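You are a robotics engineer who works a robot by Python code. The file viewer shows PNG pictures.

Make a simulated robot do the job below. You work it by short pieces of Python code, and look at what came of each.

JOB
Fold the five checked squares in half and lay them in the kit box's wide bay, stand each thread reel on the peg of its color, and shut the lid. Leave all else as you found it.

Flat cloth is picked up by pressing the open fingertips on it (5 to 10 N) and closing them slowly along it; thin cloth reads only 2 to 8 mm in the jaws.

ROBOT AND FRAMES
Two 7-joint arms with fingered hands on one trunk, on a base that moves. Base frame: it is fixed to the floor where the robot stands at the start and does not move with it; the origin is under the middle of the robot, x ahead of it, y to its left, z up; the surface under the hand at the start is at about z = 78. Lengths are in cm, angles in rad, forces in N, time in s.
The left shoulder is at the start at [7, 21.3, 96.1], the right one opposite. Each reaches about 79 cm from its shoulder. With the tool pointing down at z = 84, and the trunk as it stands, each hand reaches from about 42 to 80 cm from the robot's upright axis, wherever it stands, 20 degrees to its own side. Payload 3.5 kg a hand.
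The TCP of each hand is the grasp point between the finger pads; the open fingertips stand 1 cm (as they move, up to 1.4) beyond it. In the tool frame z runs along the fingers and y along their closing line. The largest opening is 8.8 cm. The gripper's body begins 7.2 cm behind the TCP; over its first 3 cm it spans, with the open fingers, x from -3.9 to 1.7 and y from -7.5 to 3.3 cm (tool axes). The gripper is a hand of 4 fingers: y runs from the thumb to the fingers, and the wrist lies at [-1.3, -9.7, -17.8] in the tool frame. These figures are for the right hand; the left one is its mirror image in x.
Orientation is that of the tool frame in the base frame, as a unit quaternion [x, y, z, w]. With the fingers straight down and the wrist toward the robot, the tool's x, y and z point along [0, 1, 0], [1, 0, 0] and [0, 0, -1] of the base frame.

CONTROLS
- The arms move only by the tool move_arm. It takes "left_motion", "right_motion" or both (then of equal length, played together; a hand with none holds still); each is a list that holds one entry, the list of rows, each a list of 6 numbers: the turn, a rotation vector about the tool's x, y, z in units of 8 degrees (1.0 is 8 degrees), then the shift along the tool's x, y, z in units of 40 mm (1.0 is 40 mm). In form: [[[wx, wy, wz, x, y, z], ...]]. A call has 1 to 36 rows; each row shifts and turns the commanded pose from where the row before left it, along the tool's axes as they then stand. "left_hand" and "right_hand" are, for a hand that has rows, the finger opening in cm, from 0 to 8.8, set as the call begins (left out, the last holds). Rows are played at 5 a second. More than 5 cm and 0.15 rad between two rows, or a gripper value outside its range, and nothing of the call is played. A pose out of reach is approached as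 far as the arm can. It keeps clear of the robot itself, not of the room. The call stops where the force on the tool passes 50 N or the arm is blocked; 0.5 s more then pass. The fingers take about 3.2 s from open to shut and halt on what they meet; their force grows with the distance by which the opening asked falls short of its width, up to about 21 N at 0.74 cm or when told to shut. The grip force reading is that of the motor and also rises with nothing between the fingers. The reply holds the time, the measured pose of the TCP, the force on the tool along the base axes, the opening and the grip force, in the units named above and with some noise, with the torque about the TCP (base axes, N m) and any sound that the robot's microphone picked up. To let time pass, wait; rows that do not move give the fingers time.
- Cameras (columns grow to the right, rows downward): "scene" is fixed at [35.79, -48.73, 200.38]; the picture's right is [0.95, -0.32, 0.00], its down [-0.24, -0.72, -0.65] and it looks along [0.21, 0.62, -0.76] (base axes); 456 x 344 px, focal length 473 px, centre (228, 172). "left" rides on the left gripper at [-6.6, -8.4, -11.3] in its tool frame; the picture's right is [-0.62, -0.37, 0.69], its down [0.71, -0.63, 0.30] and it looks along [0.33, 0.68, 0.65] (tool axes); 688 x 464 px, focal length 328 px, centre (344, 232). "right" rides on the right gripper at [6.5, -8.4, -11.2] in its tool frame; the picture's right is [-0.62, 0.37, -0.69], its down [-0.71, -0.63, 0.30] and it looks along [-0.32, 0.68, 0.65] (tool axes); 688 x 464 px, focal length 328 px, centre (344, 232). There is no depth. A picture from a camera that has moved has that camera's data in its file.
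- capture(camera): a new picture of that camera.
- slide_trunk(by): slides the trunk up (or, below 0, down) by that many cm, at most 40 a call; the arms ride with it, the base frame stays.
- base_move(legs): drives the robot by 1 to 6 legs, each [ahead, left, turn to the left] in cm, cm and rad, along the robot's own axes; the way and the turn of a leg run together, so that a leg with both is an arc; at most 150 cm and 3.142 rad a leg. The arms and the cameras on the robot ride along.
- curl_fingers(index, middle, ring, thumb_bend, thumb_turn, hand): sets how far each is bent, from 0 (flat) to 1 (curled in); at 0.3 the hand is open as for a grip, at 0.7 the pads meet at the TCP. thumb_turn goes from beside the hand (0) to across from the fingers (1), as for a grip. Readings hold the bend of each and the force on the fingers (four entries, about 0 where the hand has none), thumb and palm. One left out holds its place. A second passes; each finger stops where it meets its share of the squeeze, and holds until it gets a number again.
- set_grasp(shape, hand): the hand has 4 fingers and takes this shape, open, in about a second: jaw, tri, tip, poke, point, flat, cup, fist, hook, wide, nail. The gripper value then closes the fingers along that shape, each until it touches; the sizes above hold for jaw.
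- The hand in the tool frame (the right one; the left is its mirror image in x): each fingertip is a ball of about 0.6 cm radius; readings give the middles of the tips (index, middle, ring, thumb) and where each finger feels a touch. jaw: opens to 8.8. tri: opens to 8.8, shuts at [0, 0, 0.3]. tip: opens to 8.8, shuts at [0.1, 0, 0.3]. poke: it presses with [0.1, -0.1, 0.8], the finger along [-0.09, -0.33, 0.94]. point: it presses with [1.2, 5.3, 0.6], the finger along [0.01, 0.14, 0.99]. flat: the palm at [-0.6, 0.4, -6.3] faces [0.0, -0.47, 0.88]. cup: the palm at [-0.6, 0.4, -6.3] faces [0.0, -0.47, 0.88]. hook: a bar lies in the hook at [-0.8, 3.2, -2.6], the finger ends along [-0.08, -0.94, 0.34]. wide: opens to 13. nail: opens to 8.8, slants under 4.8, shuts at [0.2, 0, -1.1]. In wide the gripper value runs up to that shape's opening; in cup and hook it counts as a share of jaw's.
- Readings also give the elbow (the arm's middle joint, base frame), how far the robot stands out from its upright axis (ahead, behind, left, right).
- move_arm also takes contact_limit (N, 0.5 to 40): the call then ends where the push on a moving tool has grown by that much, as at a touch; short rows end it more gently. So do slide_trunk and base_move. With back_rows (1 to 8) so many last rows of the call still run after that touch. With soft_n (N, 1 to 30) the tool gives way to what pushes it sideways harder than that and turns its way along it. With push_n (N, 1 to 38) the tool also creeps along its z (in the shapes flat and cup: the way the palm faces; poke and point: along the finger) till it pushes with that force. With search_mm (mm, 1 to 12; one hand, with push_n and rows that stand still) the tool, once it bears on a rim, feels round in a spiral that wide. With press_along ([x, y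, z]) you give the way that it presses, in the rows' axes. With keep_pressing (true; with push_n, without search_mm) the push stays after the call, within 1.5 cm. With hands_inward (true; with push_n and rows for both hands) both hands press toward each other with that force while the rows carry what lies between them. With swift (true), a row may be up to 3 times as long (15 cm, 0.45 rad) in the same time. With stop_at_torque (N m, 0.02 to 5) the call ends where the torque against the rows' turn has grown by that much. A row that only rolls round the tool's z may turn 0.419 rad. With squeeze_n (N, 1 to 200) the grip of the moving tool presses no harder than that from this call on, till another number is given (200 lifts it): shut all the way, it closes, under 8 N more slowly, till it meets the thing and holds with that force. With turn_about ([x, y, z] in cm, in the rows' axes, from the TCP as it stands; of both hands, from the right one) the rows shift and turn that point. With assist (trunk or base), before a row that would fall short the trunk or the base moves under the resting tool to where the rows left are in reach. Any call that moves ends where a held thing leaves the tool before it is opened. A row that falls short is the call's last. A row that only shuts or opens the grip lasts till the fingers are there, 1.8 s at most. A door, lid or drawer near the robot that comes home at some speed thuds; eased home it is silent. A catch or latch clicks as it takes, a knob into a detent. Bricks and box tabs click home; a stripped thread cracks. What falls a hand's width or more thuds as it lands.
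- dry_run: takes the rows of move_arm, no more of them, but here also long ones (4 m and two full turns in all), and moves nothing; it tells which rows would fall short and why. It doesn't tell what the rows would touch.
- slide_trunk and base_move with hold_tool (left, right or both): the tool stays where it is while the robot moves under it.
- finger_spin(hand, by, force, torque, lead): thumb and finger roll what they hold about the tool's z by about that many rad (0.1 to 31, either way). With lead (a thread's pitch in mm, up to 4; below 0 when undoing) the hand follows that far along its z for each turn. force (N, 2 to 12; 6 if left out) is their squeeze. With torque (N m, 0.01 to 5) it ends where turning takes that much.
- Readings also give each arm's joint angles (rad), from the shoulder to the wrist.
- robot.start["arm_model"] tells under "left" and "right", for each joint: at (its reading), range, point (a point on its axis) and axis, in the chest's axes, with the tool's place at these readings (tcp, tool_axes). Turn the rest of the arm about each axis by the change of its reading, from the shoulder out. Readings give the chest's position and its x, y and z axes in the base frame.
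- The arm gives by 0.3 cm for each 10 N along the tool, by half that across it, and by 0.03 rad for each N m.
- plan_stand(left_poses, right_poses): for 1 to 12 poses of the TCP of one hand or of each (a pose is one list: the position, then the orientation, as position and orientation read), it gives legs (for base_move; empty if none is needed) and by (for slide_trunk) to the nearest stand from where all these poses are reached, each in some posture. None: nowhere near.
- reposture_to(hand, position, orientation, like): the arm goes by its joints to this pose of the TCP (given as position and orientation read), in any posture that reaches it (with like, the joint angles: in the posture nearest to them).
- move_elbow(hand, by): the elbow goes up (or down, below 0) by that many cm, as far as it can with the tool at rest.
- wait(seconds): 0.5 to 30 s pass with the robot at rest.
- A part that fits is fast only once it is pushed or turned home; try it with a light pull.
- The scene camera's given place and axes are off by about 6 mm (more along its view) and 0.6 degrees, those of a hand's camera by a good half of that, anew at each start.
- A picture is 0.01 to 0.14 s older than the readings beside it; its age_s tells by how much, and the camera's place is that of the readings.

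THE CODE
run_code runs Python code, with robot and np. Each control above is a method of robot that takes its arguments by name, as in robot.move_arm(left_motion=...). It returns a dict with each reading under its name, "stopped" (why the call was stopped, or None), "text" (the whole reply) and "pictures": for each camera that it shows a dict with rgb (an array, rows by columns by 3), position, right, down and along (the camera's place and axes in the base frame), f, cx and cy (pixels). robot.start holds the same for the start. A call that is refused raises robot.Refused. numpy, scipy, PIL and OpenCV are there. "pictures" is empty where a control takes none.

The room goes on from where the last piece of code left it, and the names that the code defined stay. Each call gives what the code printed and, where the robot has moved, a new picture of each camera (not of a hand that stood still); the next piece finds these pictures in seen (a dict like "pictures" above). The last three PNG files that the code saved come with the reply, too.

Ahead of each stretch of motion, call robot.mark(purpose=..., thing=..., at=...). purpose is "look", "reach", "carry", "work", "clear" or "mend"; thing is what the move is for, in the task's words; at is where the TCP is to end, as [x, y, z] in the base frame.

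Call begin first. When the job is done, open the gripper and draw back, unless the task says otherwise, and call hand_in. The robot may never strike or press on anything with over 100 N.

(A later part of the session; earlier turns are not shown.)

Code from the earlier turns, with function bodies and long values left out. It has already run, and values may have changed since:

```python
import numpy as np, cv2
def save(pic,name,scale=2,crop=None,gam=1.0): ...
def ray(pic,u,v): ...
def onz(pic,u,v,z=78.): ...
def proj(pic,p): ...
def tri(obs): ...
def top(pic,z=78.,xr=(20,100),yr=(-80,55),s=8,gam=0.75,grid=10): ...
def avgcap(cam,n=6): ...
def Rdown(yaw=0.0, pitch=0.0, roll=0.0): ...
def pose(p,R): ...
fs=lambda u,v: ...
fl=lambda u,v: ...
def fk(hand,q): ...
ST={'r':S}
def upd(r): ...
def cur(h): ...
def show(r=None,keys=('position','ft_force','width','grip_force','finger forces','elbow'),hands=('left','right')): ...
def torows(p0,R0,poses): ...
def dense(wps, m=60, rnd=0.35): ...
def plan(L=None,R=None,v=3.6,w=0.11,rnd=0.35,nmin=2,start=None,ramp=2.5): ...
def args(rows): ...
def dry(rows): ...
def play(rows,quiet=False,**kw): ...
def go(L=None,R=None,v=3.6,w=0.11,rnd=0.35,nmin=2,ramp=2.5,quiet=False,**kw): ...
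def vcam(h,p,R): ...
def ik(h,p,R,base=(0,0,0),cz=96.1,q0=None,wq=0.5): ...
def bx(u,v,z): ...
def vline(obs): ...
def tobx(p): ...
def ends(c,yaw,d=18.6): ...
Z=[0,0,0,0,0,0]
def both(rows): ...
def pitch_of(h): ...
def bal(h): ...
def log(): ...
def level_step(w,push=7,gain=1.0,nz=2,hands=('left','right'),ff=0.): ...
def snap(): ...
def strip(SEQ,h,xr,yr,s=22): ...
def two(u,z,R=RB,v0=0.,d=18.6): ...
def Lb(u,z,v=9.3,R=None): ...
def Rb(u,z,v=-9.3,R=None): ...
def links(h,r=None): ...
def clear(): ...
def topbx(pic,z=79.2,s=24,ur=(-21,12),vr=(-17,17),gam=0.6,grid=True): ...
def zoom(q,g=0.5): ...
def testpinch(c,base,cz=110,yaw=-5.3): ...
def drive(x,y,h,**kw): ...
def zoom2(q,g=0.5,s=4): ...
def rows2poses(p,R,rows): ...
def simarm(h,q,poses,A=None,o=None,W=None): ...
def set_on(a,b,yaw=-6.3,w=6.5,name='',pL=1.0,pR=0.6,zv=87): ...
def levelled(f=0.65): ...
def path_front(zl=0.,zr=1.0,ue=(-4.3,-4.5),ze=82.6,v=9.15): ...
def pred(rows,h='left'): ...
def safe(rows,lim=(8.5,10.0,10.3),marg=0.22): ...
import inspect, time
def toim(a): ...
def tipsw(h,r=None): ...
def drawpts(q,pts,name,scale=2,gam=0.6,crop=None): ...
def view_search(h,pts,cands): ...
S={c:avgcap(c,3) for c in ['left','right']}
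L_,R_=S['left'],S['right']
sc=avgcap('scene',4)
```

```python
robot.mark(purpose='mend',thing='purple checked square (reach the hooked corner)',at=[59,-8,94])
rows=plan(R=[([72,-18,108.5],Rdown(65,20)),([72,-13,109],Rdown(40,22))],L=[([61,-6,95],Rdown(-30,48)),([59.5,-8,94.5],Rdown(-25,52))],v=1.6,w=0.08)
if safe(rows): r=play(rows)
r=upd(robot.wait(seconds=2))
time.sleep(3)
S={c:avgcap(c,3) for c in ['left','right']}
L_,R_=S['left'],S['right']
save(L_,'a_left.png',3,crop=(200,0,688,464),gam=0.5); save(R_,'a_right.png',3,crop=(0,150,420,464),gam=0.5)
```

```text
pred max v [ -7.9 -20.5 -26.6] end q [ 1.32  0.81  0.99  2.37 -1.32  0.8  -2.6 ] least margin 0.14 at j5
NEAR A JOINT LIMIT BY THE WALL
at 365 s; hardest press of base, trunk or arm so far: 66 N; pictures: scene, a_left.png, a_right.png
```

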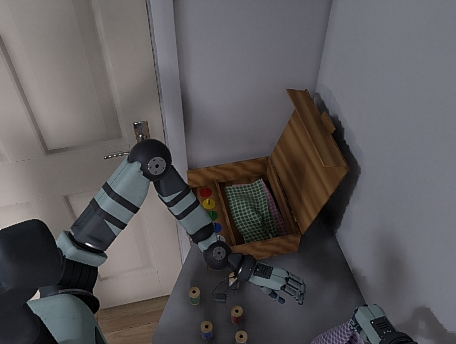

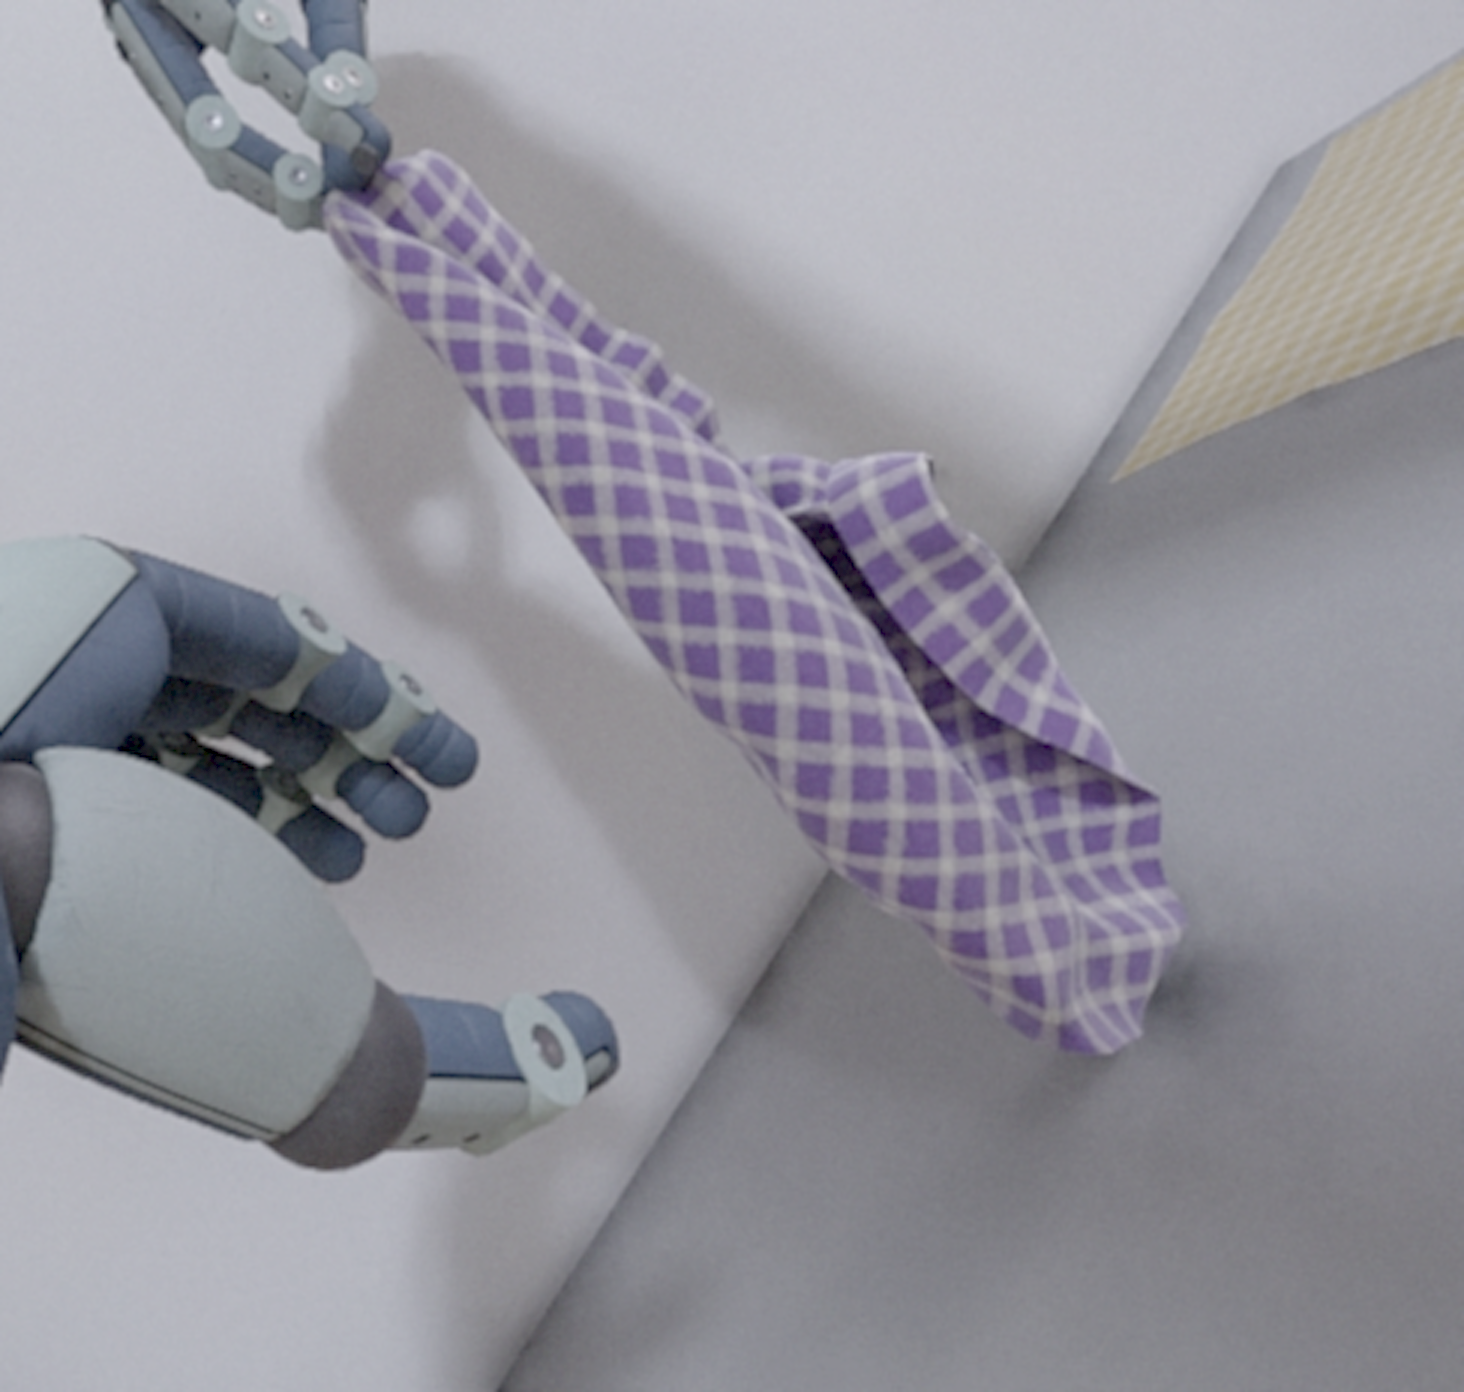

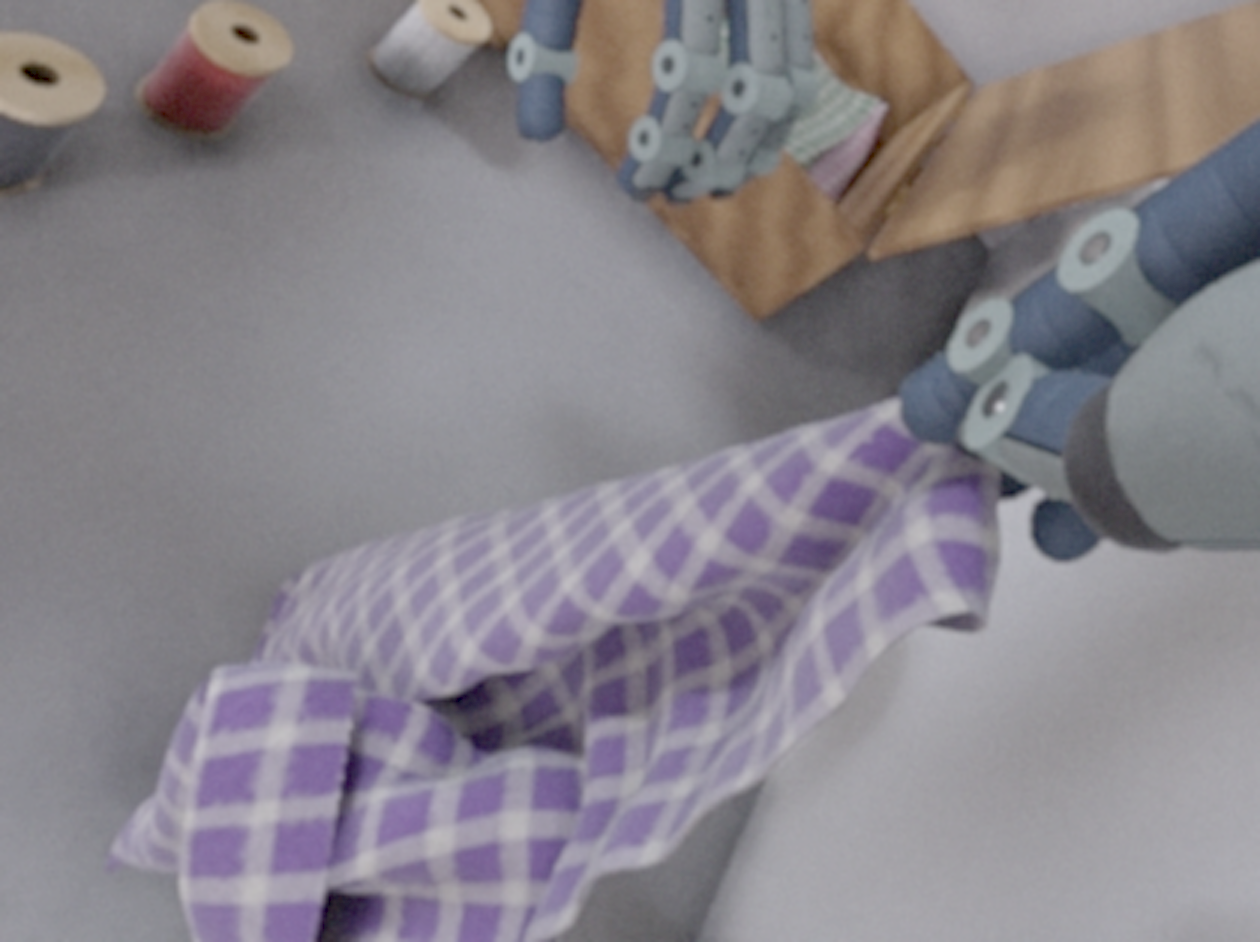

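```python
rows=plan(R=[([74,-20,108.5],Rdown(65,22)),([76,-19,109],Rdown(40,26))],L=[([65,-9,95.5],Rdown(-34,45)),([64.5,-13,95],Rdown(-30,48))],v=1.6,w=0.08)
if safe(rows):
    r=play(rows)
    r=upd(robot.wait(seconds=2))
    time.sleep(3)
    S={c:avgcap(c,3) for c in ['left','right']}
    L_,R_=S['left'],S['right']
    save(L_,'a_left.png',3,crop=(200,0,688,464),gam=0.5); save(R_,'a_right.png',3,crop=(0,150,420,464),gam=0.5)
```

```text
pred max v [-13.6 -20.5 -26.7] end q [ 2.01  0.37  0.38  2.13 -1.03  1.01 -1.58] least margin 0.37 at j4
t 368.3 stopped: None | base [10.02, -12.43, -0.082] chest z 110.12 out [70.0, 26.0, 38.0, 38.0]
  left {'position': [64.55, -13.11, 95.03], 'ft_force': [0.6, -0.4, 0.8], 'width': 4.0, 'grip_force': 0.0, 'finger forces': [0.0, 0.1, 0.0, 0.0, 0.0, 0.1], 'elbow': [45.68, 15.51, 119.79]}
  right {'position': [75.75, -19.01, 108.93], 'ft_force': [-0.4, 0.0, 2.1], 'width': 0.0, 'grip_force': 20.9, 'finger forces': [0.0, 0.0, 0.0, 0.0, 0.0, 0.1], 'elbow': [40.31, -46.8, 118.89]}
  >> ["left joints allow a turn about the tool's z of: [2.443, -1.396]", "right joints allow a turn about the tool's z of: [1.571, -0.873]", 'hardest press of base, trunk or arm so far: 66 N', 'stops so far: 2']
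at 371 s; hardest press of base, trunk or arm so far: 66 N; pictures: scene, right, left, a_left.png, a_right.png
```

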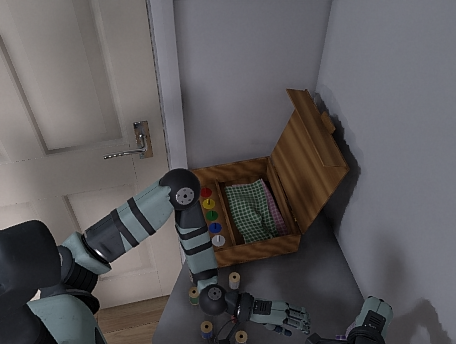

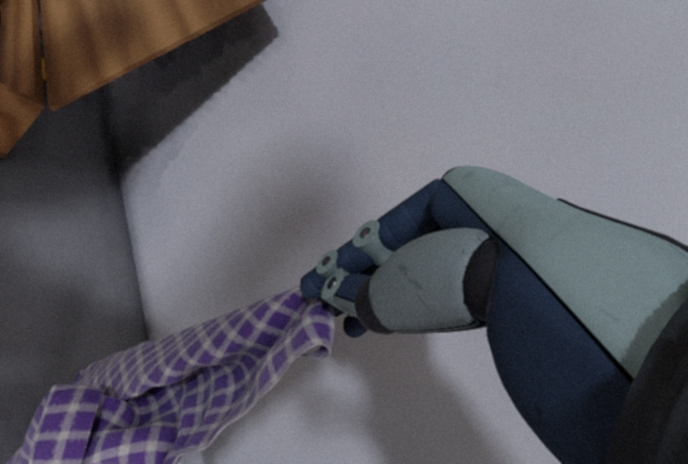

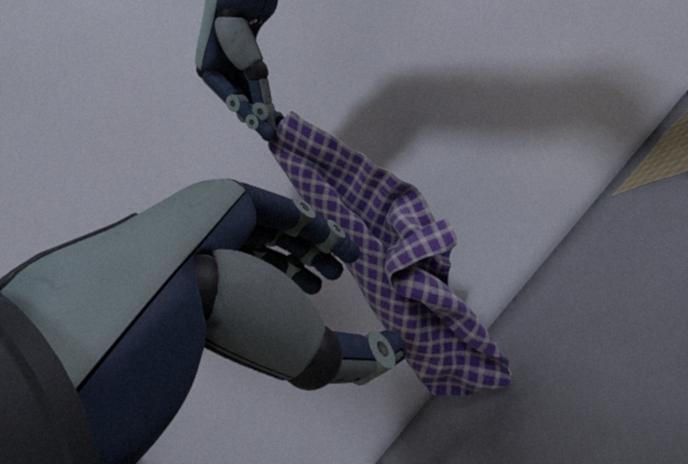

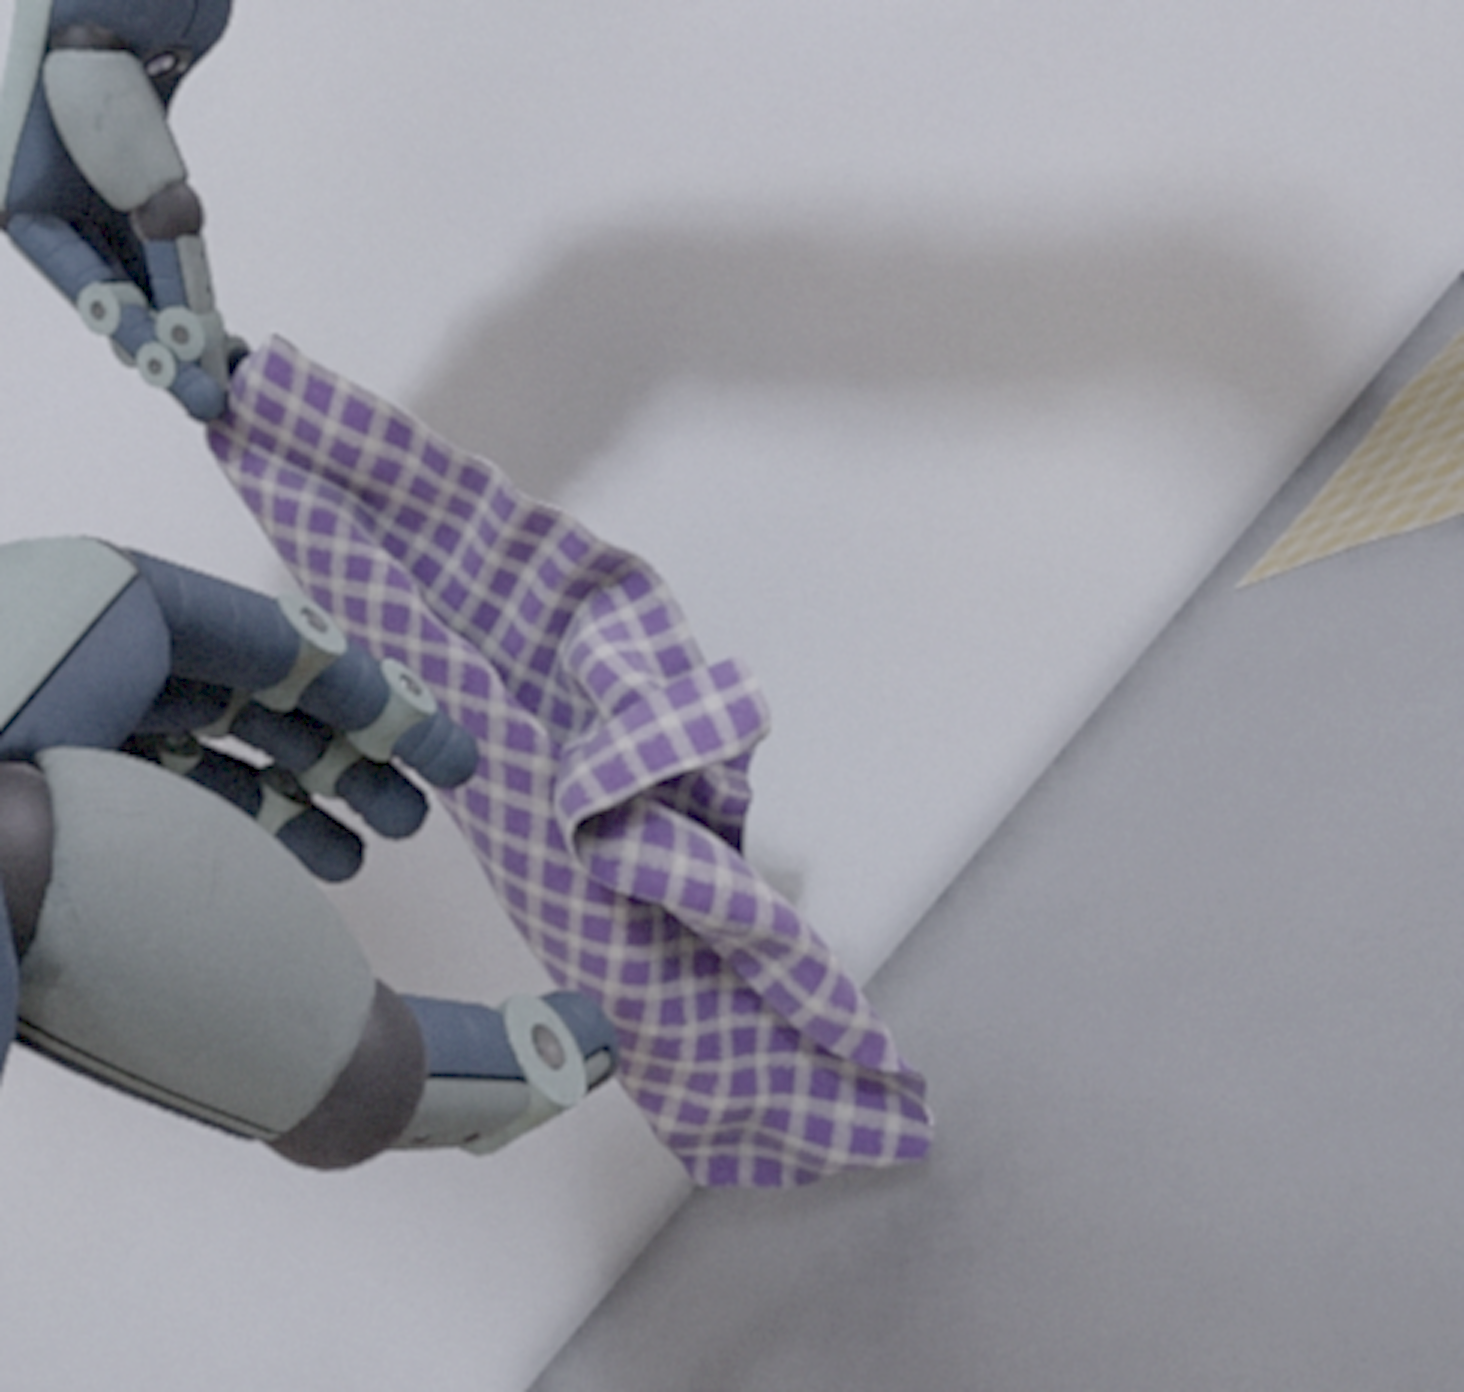

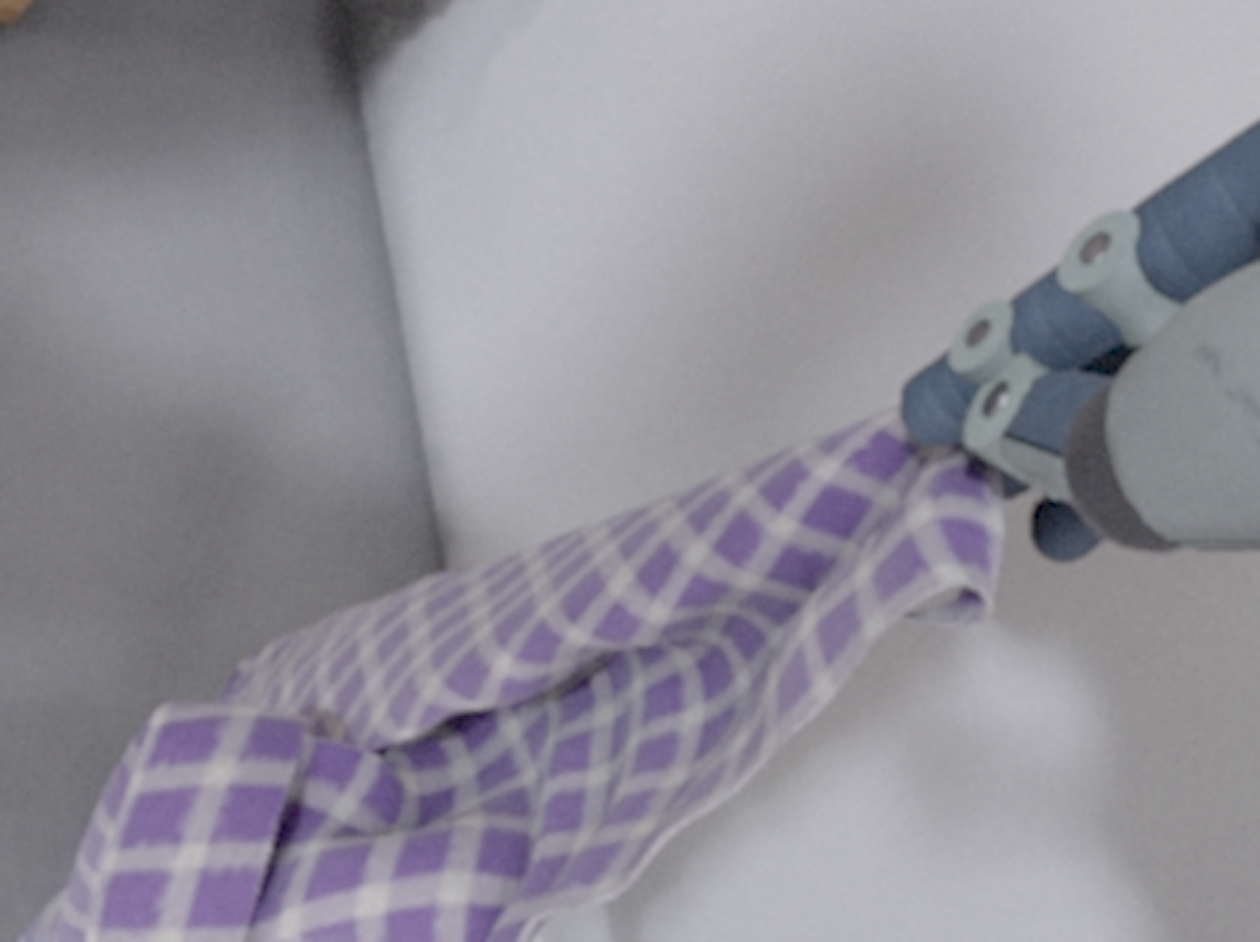

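```python
S={c:avgcap(c,3) for c in ['left','right']}
L_,R_=S['left'],S['right']
save(L_,'a_left.png',9,crop=(370,180,490,310),gam=0.5); save(R_,'a_right.png',8,crop=(0,360,160,464),gam=0.5)
print(tri([(L_,386.7,269.3),(R_,53.3,386)])); print(tri([(L_,426.7,256.7),(R_,29.3,463)]))
```

```text
(array([ 72.07, -16.24,  93.95]), array([0.08, 0.08]))
(array([ 71.49, -18.96,  92.42]), array([0.18, 0.18]))
at 371 s; hardest press of base, trunk or arm so far: 66 N; pictures: a_left.png, a_right.png
```

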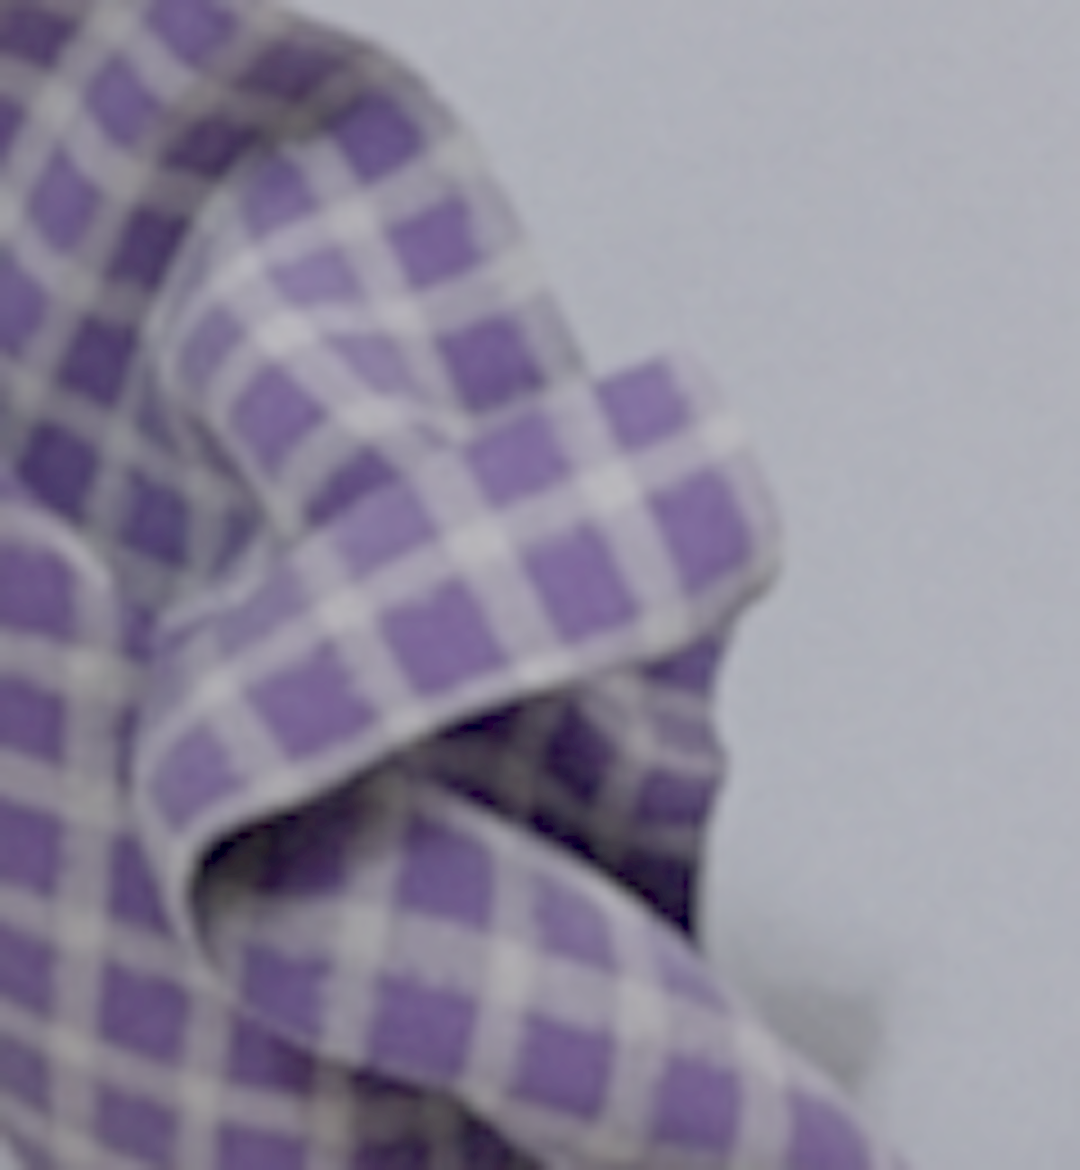

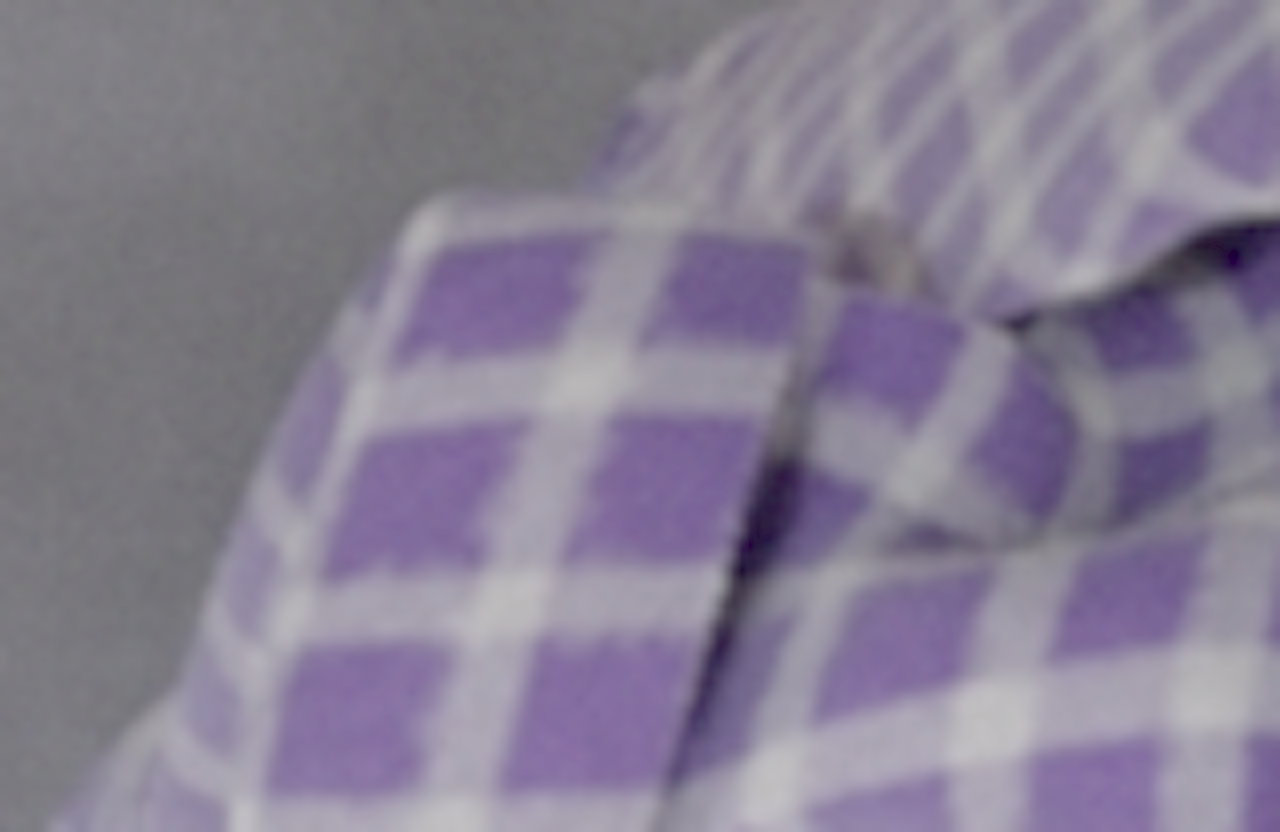

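```python
print('x3',tri([(L_,423.9,240.6),(R_,55,462.5)])); print('x2',tri([(L_,370+335/9,180+610/9),(R_,510/8,360+600/8)])); print('x1',tri([(L_,370+220/9,180+695/9),(R_,590/8,360+380/8)]))
for y,pt in ((-30,65),(-30,75),(-40,70),(-50,70),(-40,80),(-20,70)):
    Rr=Rdown(y,pt)
    rows=plan(L=[([68,-17,92.8],Rr),([72.6,-19.3,92.6],Rr)],v=2.4); d=robot.dry_run(**args(rows)); print(y,pt,d['text'].split('\n')[0][:160]); pred(rows)
    print('   wrist',np.round(np.array([72.6,-19.3,92.6])+Rr@np.array([1.3,-9.7,-17.8]),1),'cam',np.round(np.array([72.6,-19.3,92.6])+Rr@np.array([-6.6,-8.4,-11.3]),1))
```

```text
x3 (array([ 71.99, -19.68,  93.29]), array([0.01, 0.01]))
x2 (array([ 72.29, -18.61,  93.79]), array([0.05, 0.05]))
x1 (array([ 72.79, -17.53,  94.  ]), array([0.01, 0.01]))
-30 65 every row is in reach
pred max v [-17.3 -28.7 -35.8] end q [ 1.45  0.32  0.82  1.5  -1.13  0.73 -1.85] least margin 0.16 at j5
   wrist [55.7 -8.1 91.3] cam [ 57.4 -18.1  89.8]
-30 75 every row is in reach
pred max v [-15.7 -28.6 -35.7] end q [ 1.17  0.32  1.11  1.35 -1.22  0.42 -2.06] least margin 0.14 at j5
   wrist [56.2 -8.3 87.8] cam [ 58.  -18.5  87.4]
-40 70 every row is in reach
pred max v [-16.7 -28.5 -35.6] end q [ 1.43  0.32  0.76  1.37 -1.19  0.49 -1.71] least margin 0.15 at j5
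   wrist [58.1 -5.4 89.6] cam [ 58.  -15.7  88.6]
-50 70 every row is in reach
pred max v [-16.5 -27.3 -33.8] end q [ 1.48  0.29  0.61  1.24 -1.22  0.35 -1.47] least margin 0.14 at j5
   wrist [60.7 -3.1 89.6] cam [ 58.9 -13.2  88.6]
-40 80 every row is in reach
pred max v [-15.4 -28.4 -35.6] end q [ 1.17  0.31  1.06  1.18 -1.24  0.21 -1.84] least margin 0.14 at j5
   wrist [58.7 -6.  86.1] cam [ 58.7 -16.3  86.3]
-20 70 every row is in reach
pred max v [-15.  -28.8 -35.9] end q [ 1.06  0.3   1.34  1.44 -1.18  0.55 -2.35] least margin 0.16 at j5
   wrist [ 54.2 -11.2  89.6] cam [ 57.7 -20.9  88.6]
at 371 s; hardest press of base, trunk or arm so far: 66 N; pictures: scene
```

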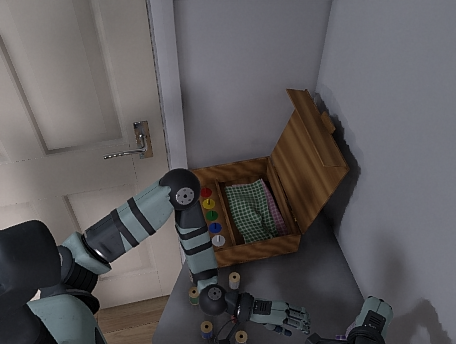

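```python
robot.mark(purpose='mend',thing='purple checked square (pinch the hooked corner)',at=[72.5,-20.1,92.7])
Rr=Rdown(-30,68)
rows=plan(L=[([67,-17,93],Rr),([70,-19,92.6],Rr)],v=1.6,w=0.09)
if safe(rows):
    r=play(rows,left_hand=3.2)
    S={c:avgcap(c,3) for c in ['left','right']}
    L_,R_=S['left'],S['right']
    T=tipsw('left'); print(np.round(T,2))
    tgt=np.array([72.5,-20.1,92.7])
    drawpts(L_,[(t+tgt-cur('left')[0],(255,255,0)) for t in T]+[(tgt,(255,0,0))],'a_left.png',4,crop=(260,170,560,440),gam=0.5)
    save(R_,'a_right.png',5,crop=(0,300,240,464),gam=0.5)
```

```text
pred max v [-16.2 -28.6 -35.8] end q [ 1.31  0.37  0.97  1.58 -1.23  0.62 -2.1 ] least margin 0.15 at j5
t 372.9 stopped: None | base [10.02, -12.43, -0.082] chest z 110.1 out [70.0, 26.0, 37.0, 38.0]
  left {'position': [70.03, -18.99, 92.58], 'ft_force': [0.3, -0.5, 1.0], 'width': 3.26, 'grip_force': 0.1, 'finger forces': [0.0, 0.1, 0.0, 0.0, 0.0, 0.0], 'elbow': [46.72, 13.7, 102.3]}
  right {'position': [75.76, -19.05, 108.94], 'ft_force': [-0.5, 0.1, 2.1], 'width': 0.0, 'grip_force': 21.0, 'finger forces': [0.1, 0.0, 0.0, 0.0, 0.0, 0.0], 'elbow': [40.42, -46.81, 118.5]}
  >> ["left joints allow a turn about the tool's z of: [2.793, -1.396]", 'hardest press of base, trunk or arm so far: 66 N', 'stops so far: 2']
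[[ 70.68 -20.01  94.51]
 [ 71.45 -18.76  94.44]
 [ 71.96 -17.39  94.58]
 [ 69.44 -18.65  90.48]]
at 373 s; hardest press of base, trunk or arm so far: 66 N; pictures: scene, left, a_left.png, a_right.png
```

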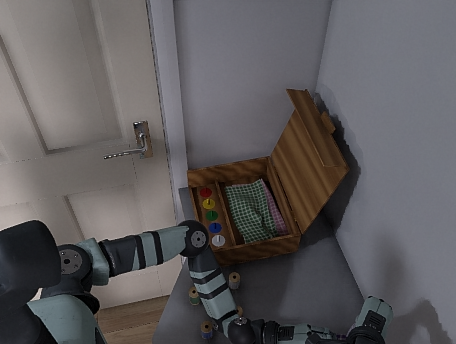

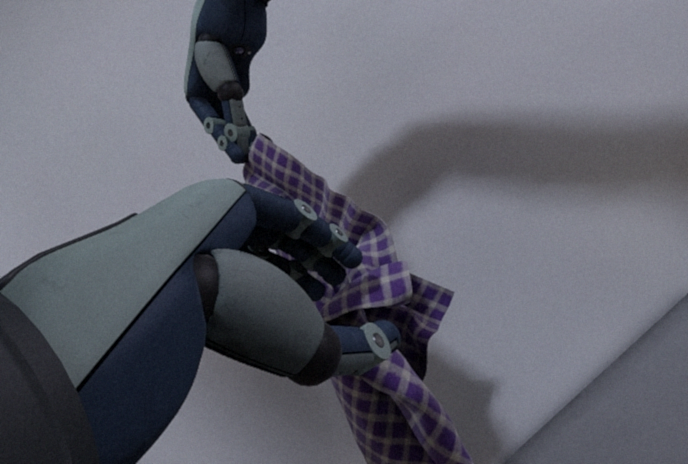

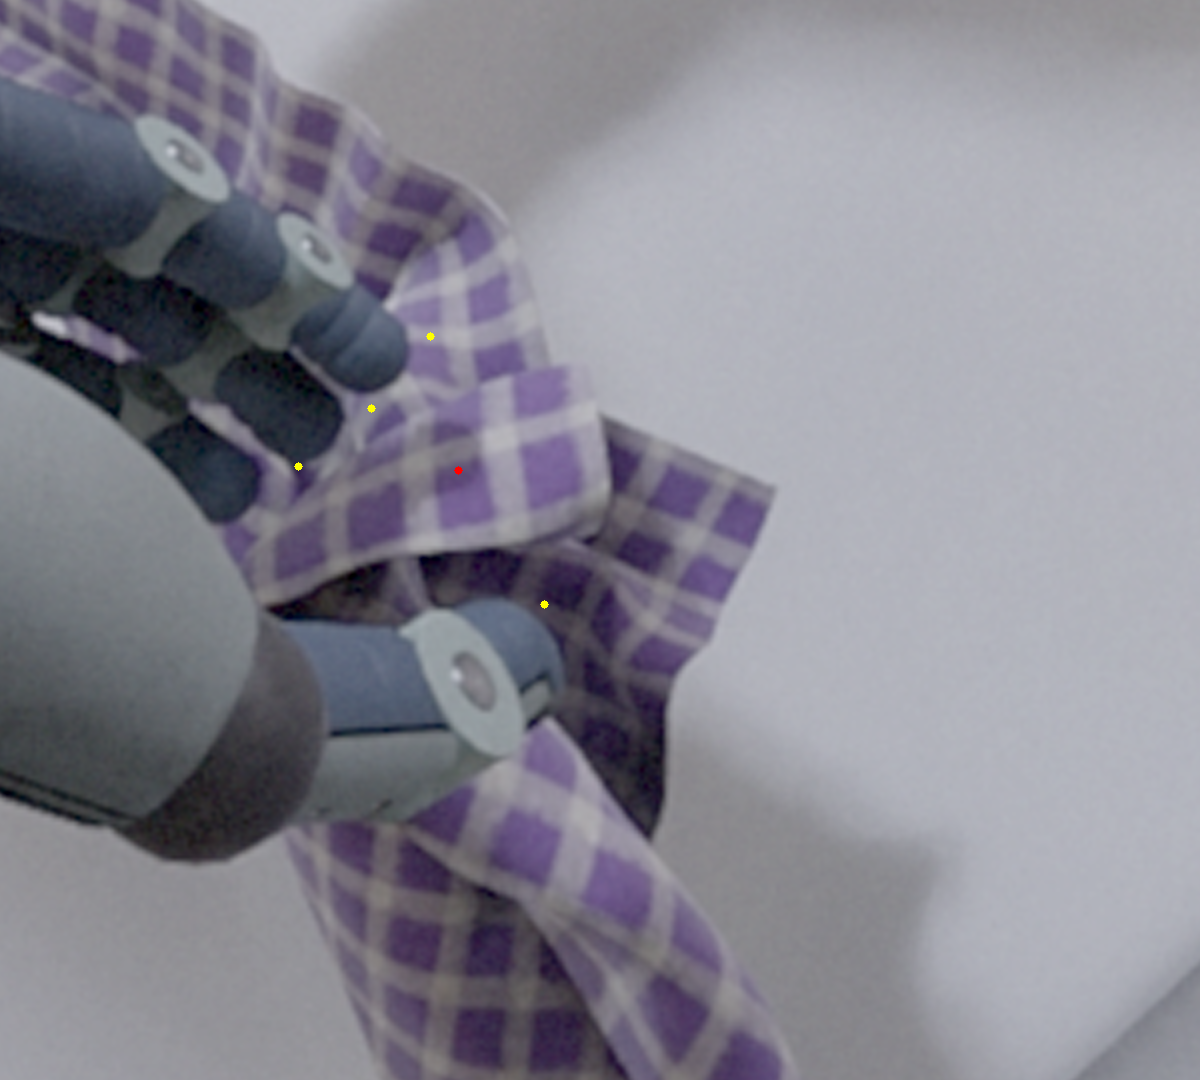

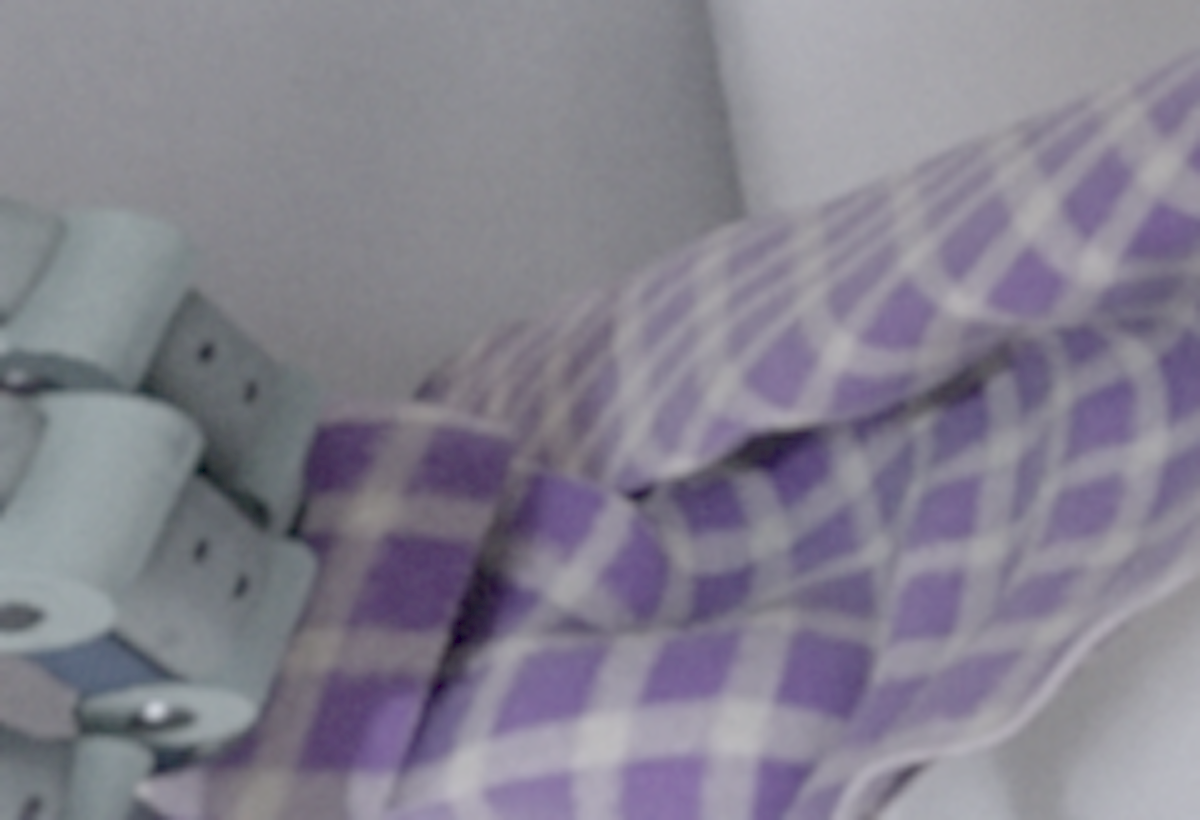

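```python
r=go(L=[([72.3,-20.3,92.7],Rr)],v=0.8,quiet=True)
q=avgcap('left',1); save(q,'a0.png',4,crop=(260,170,500,400),gam=0.5)
r=upd(robot.move_arm(left_motion=[[Z]*7],left_hand=0.0)); show(r,hands=('left',)); print(r['left_fingertips'])
q=avgcap('left',3); save(q,'a_left.png',4,crop=(260,170,500,400),gam=0.5)
q=avgcap('right',3); save(q,'a_right.png',5,crop=(0,300,240,464),gam=0.5)
```

```text
t 380.4 stopped: None | base [10.02, -12.43, -0.082] chest z 110.1 out [70.0, 26.0, 36.0, 38.0]
  left {'position': [72.29, -20.38, 92.69], 'ft_force': [0.4, -0.5, 1.0], 'width': 0.0, 'grip_force': 2.6, 'finger forces': [0.1, 0.1, 0.0, 0.0, 0.0, 0.1], 'elbow': [46.99, 12.4, 102.42]}
  >> ["left joints allow a turn about the tool's z of: [2.793, -1.571]", 'hardest press of base, trunk or arm so far: 66 N', 'stops so far: 2']
[[-0.58, 0.12, 0.31], [0.94, 0.18, 0.31], [2.32, 0.15, 0.01], [0.11, -0.47, 0.21]]
at 383 s; hardest press of base, trunk or arm so far: 66 N; pictures: scene, left, a0.png, a_left.png, a_right.png
```

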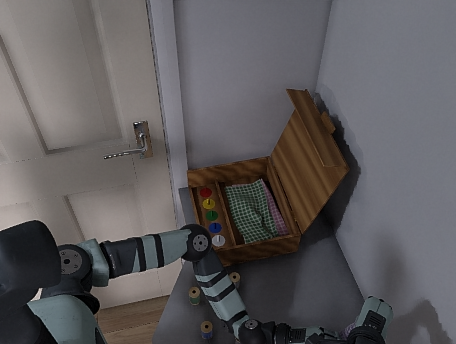

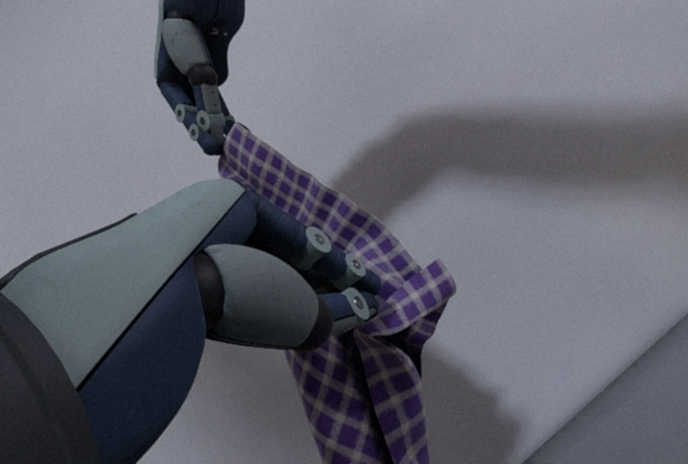

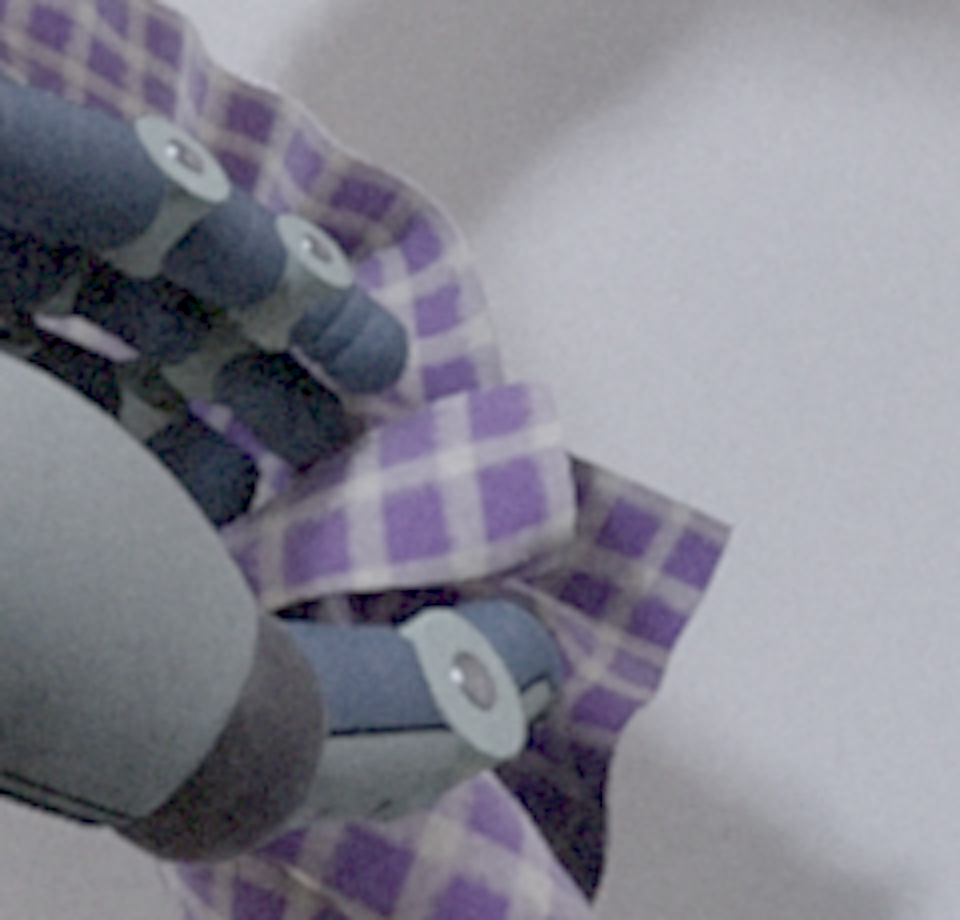

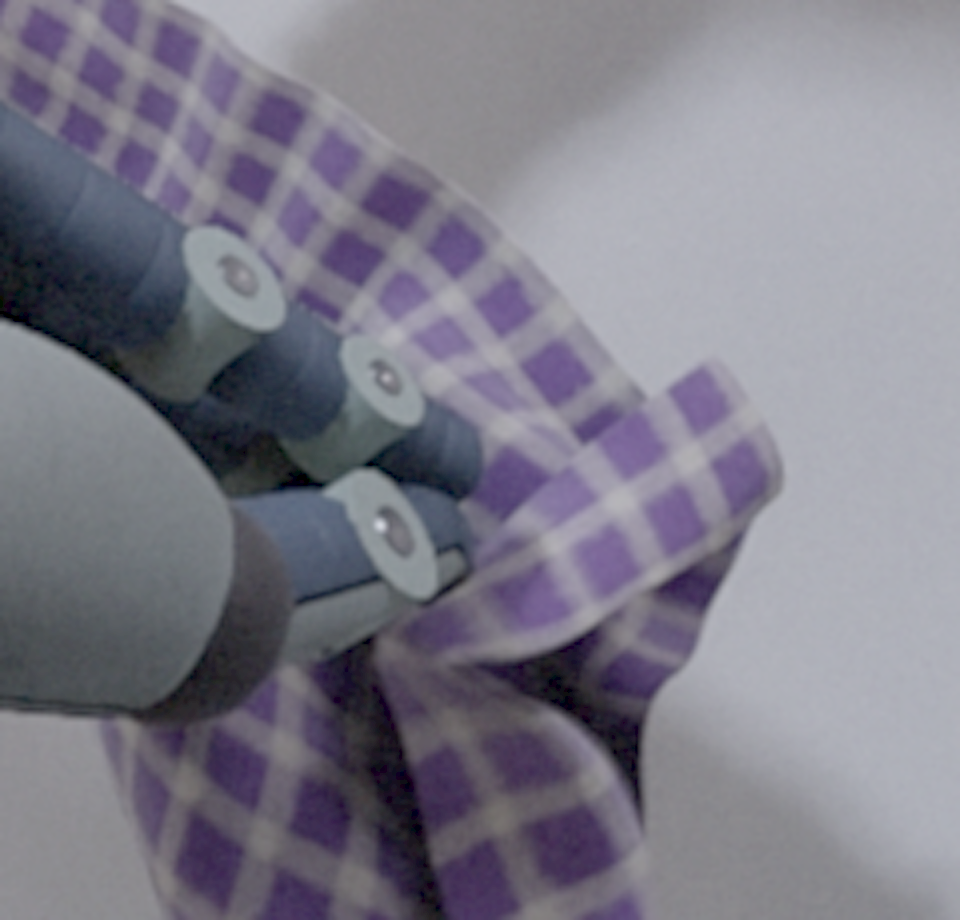

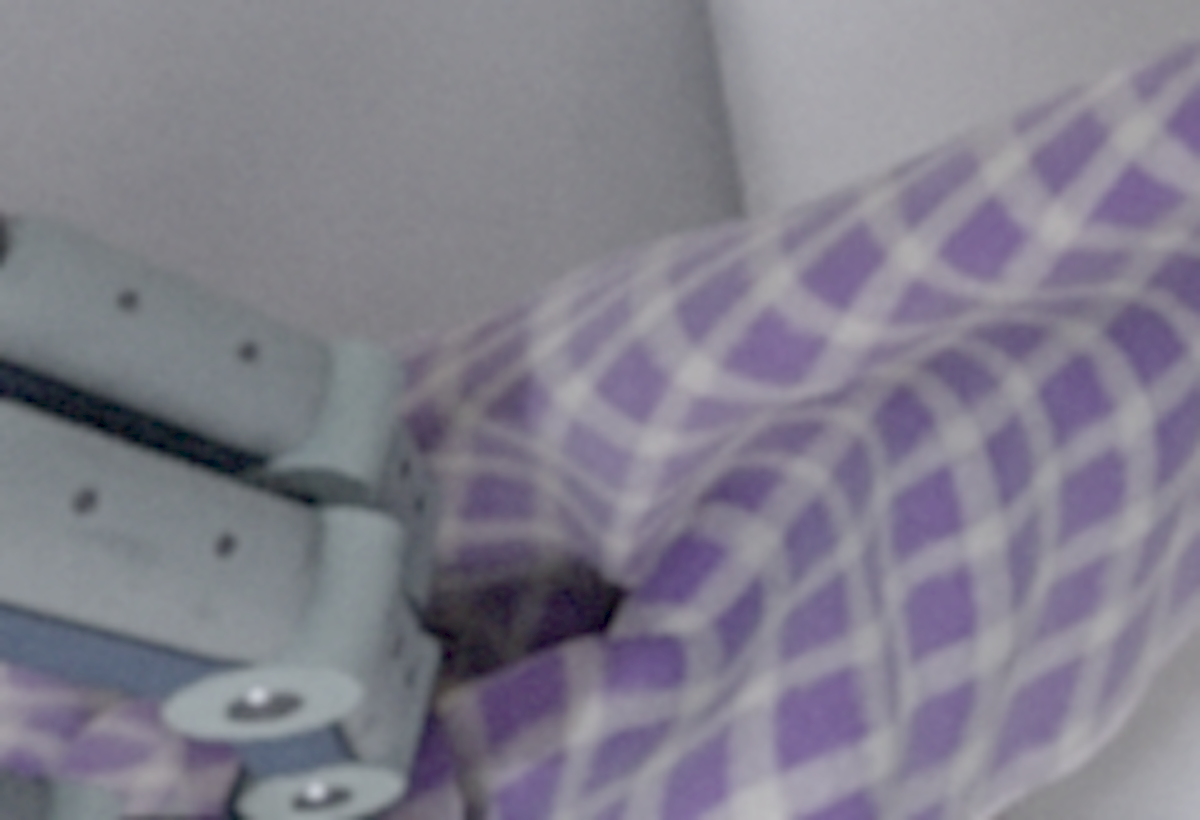

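```python
robot.mark(purpose='mend',thing='purple checked square (stroke the collar down)',at=[73.5,-21,86.5])
Rr=Rdown(-30,48)
rows=plan(L=[([73,-20.8,90],Rdown(-30,60)),([73.5,-21,86.5],Rr)],v=1.0,w=0.06)
if safe(rows):
    r=play(rows); print(r['left_fingertips'])
    S={c:avgcap(c,2) for c in ['left','right']}
    L_,R_=S['left'],S['right']
    save(L_,'a_left.png',3,crop=(160,0,640,464),gam=0.5)
    save(R_,'a_right.png',3,crop=(0,200,400,464),gam=0.5)
```

```text
pred max v [-20.1 -35.9 -42. ] end q [ 1.42  0.35  1.03  1.5  -0.58  0.72 -1.63] least margin 0.30 at j5
t 386.4 stopped: None | base [10.02, -12.43, -0.082] chest z 110.1 out [70.0, 26.0, 37.0, 38.0]
  left {'position': [73.51, -20.95, 86.53], 'ft_force': [0.5, -0.5, 0.8], 'width': 0.0, 'grip_force': 3.2, 'finger forces': [0.1, 0.0, 0.1, 0.0, 0.0, 0.1], 'elbow': [47.29, 13.57, 104.5]}
  right {'position': [75.76, -19.06, 108.93], 'ft_force': [-0.4, 0.3, 2.1], 'width': 0.0, 'grip_force': 20.9, 'finger forces': [0.1, 0.0, 0.0, 0.1, 0.0, 0.0], 'elbow': [40.42, -46.81, 118.5]}
  >> ["left joints allow a turn about the tool's z of: [2.967, -2.618]", 'hardest press of base, trunk or arm so far: 66 N', 'stops so far: 2']
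[[-0.74, 0.26, 0.42], [0.94, 0.12, 0.3], [2.32, 0.15, 0.01], [0.12, 0.03, 0.08]]
at 388 s; hardest press of base, trunk or arm so far: 66 N; pictures: scene, left, a_left.png, a_right.png
```

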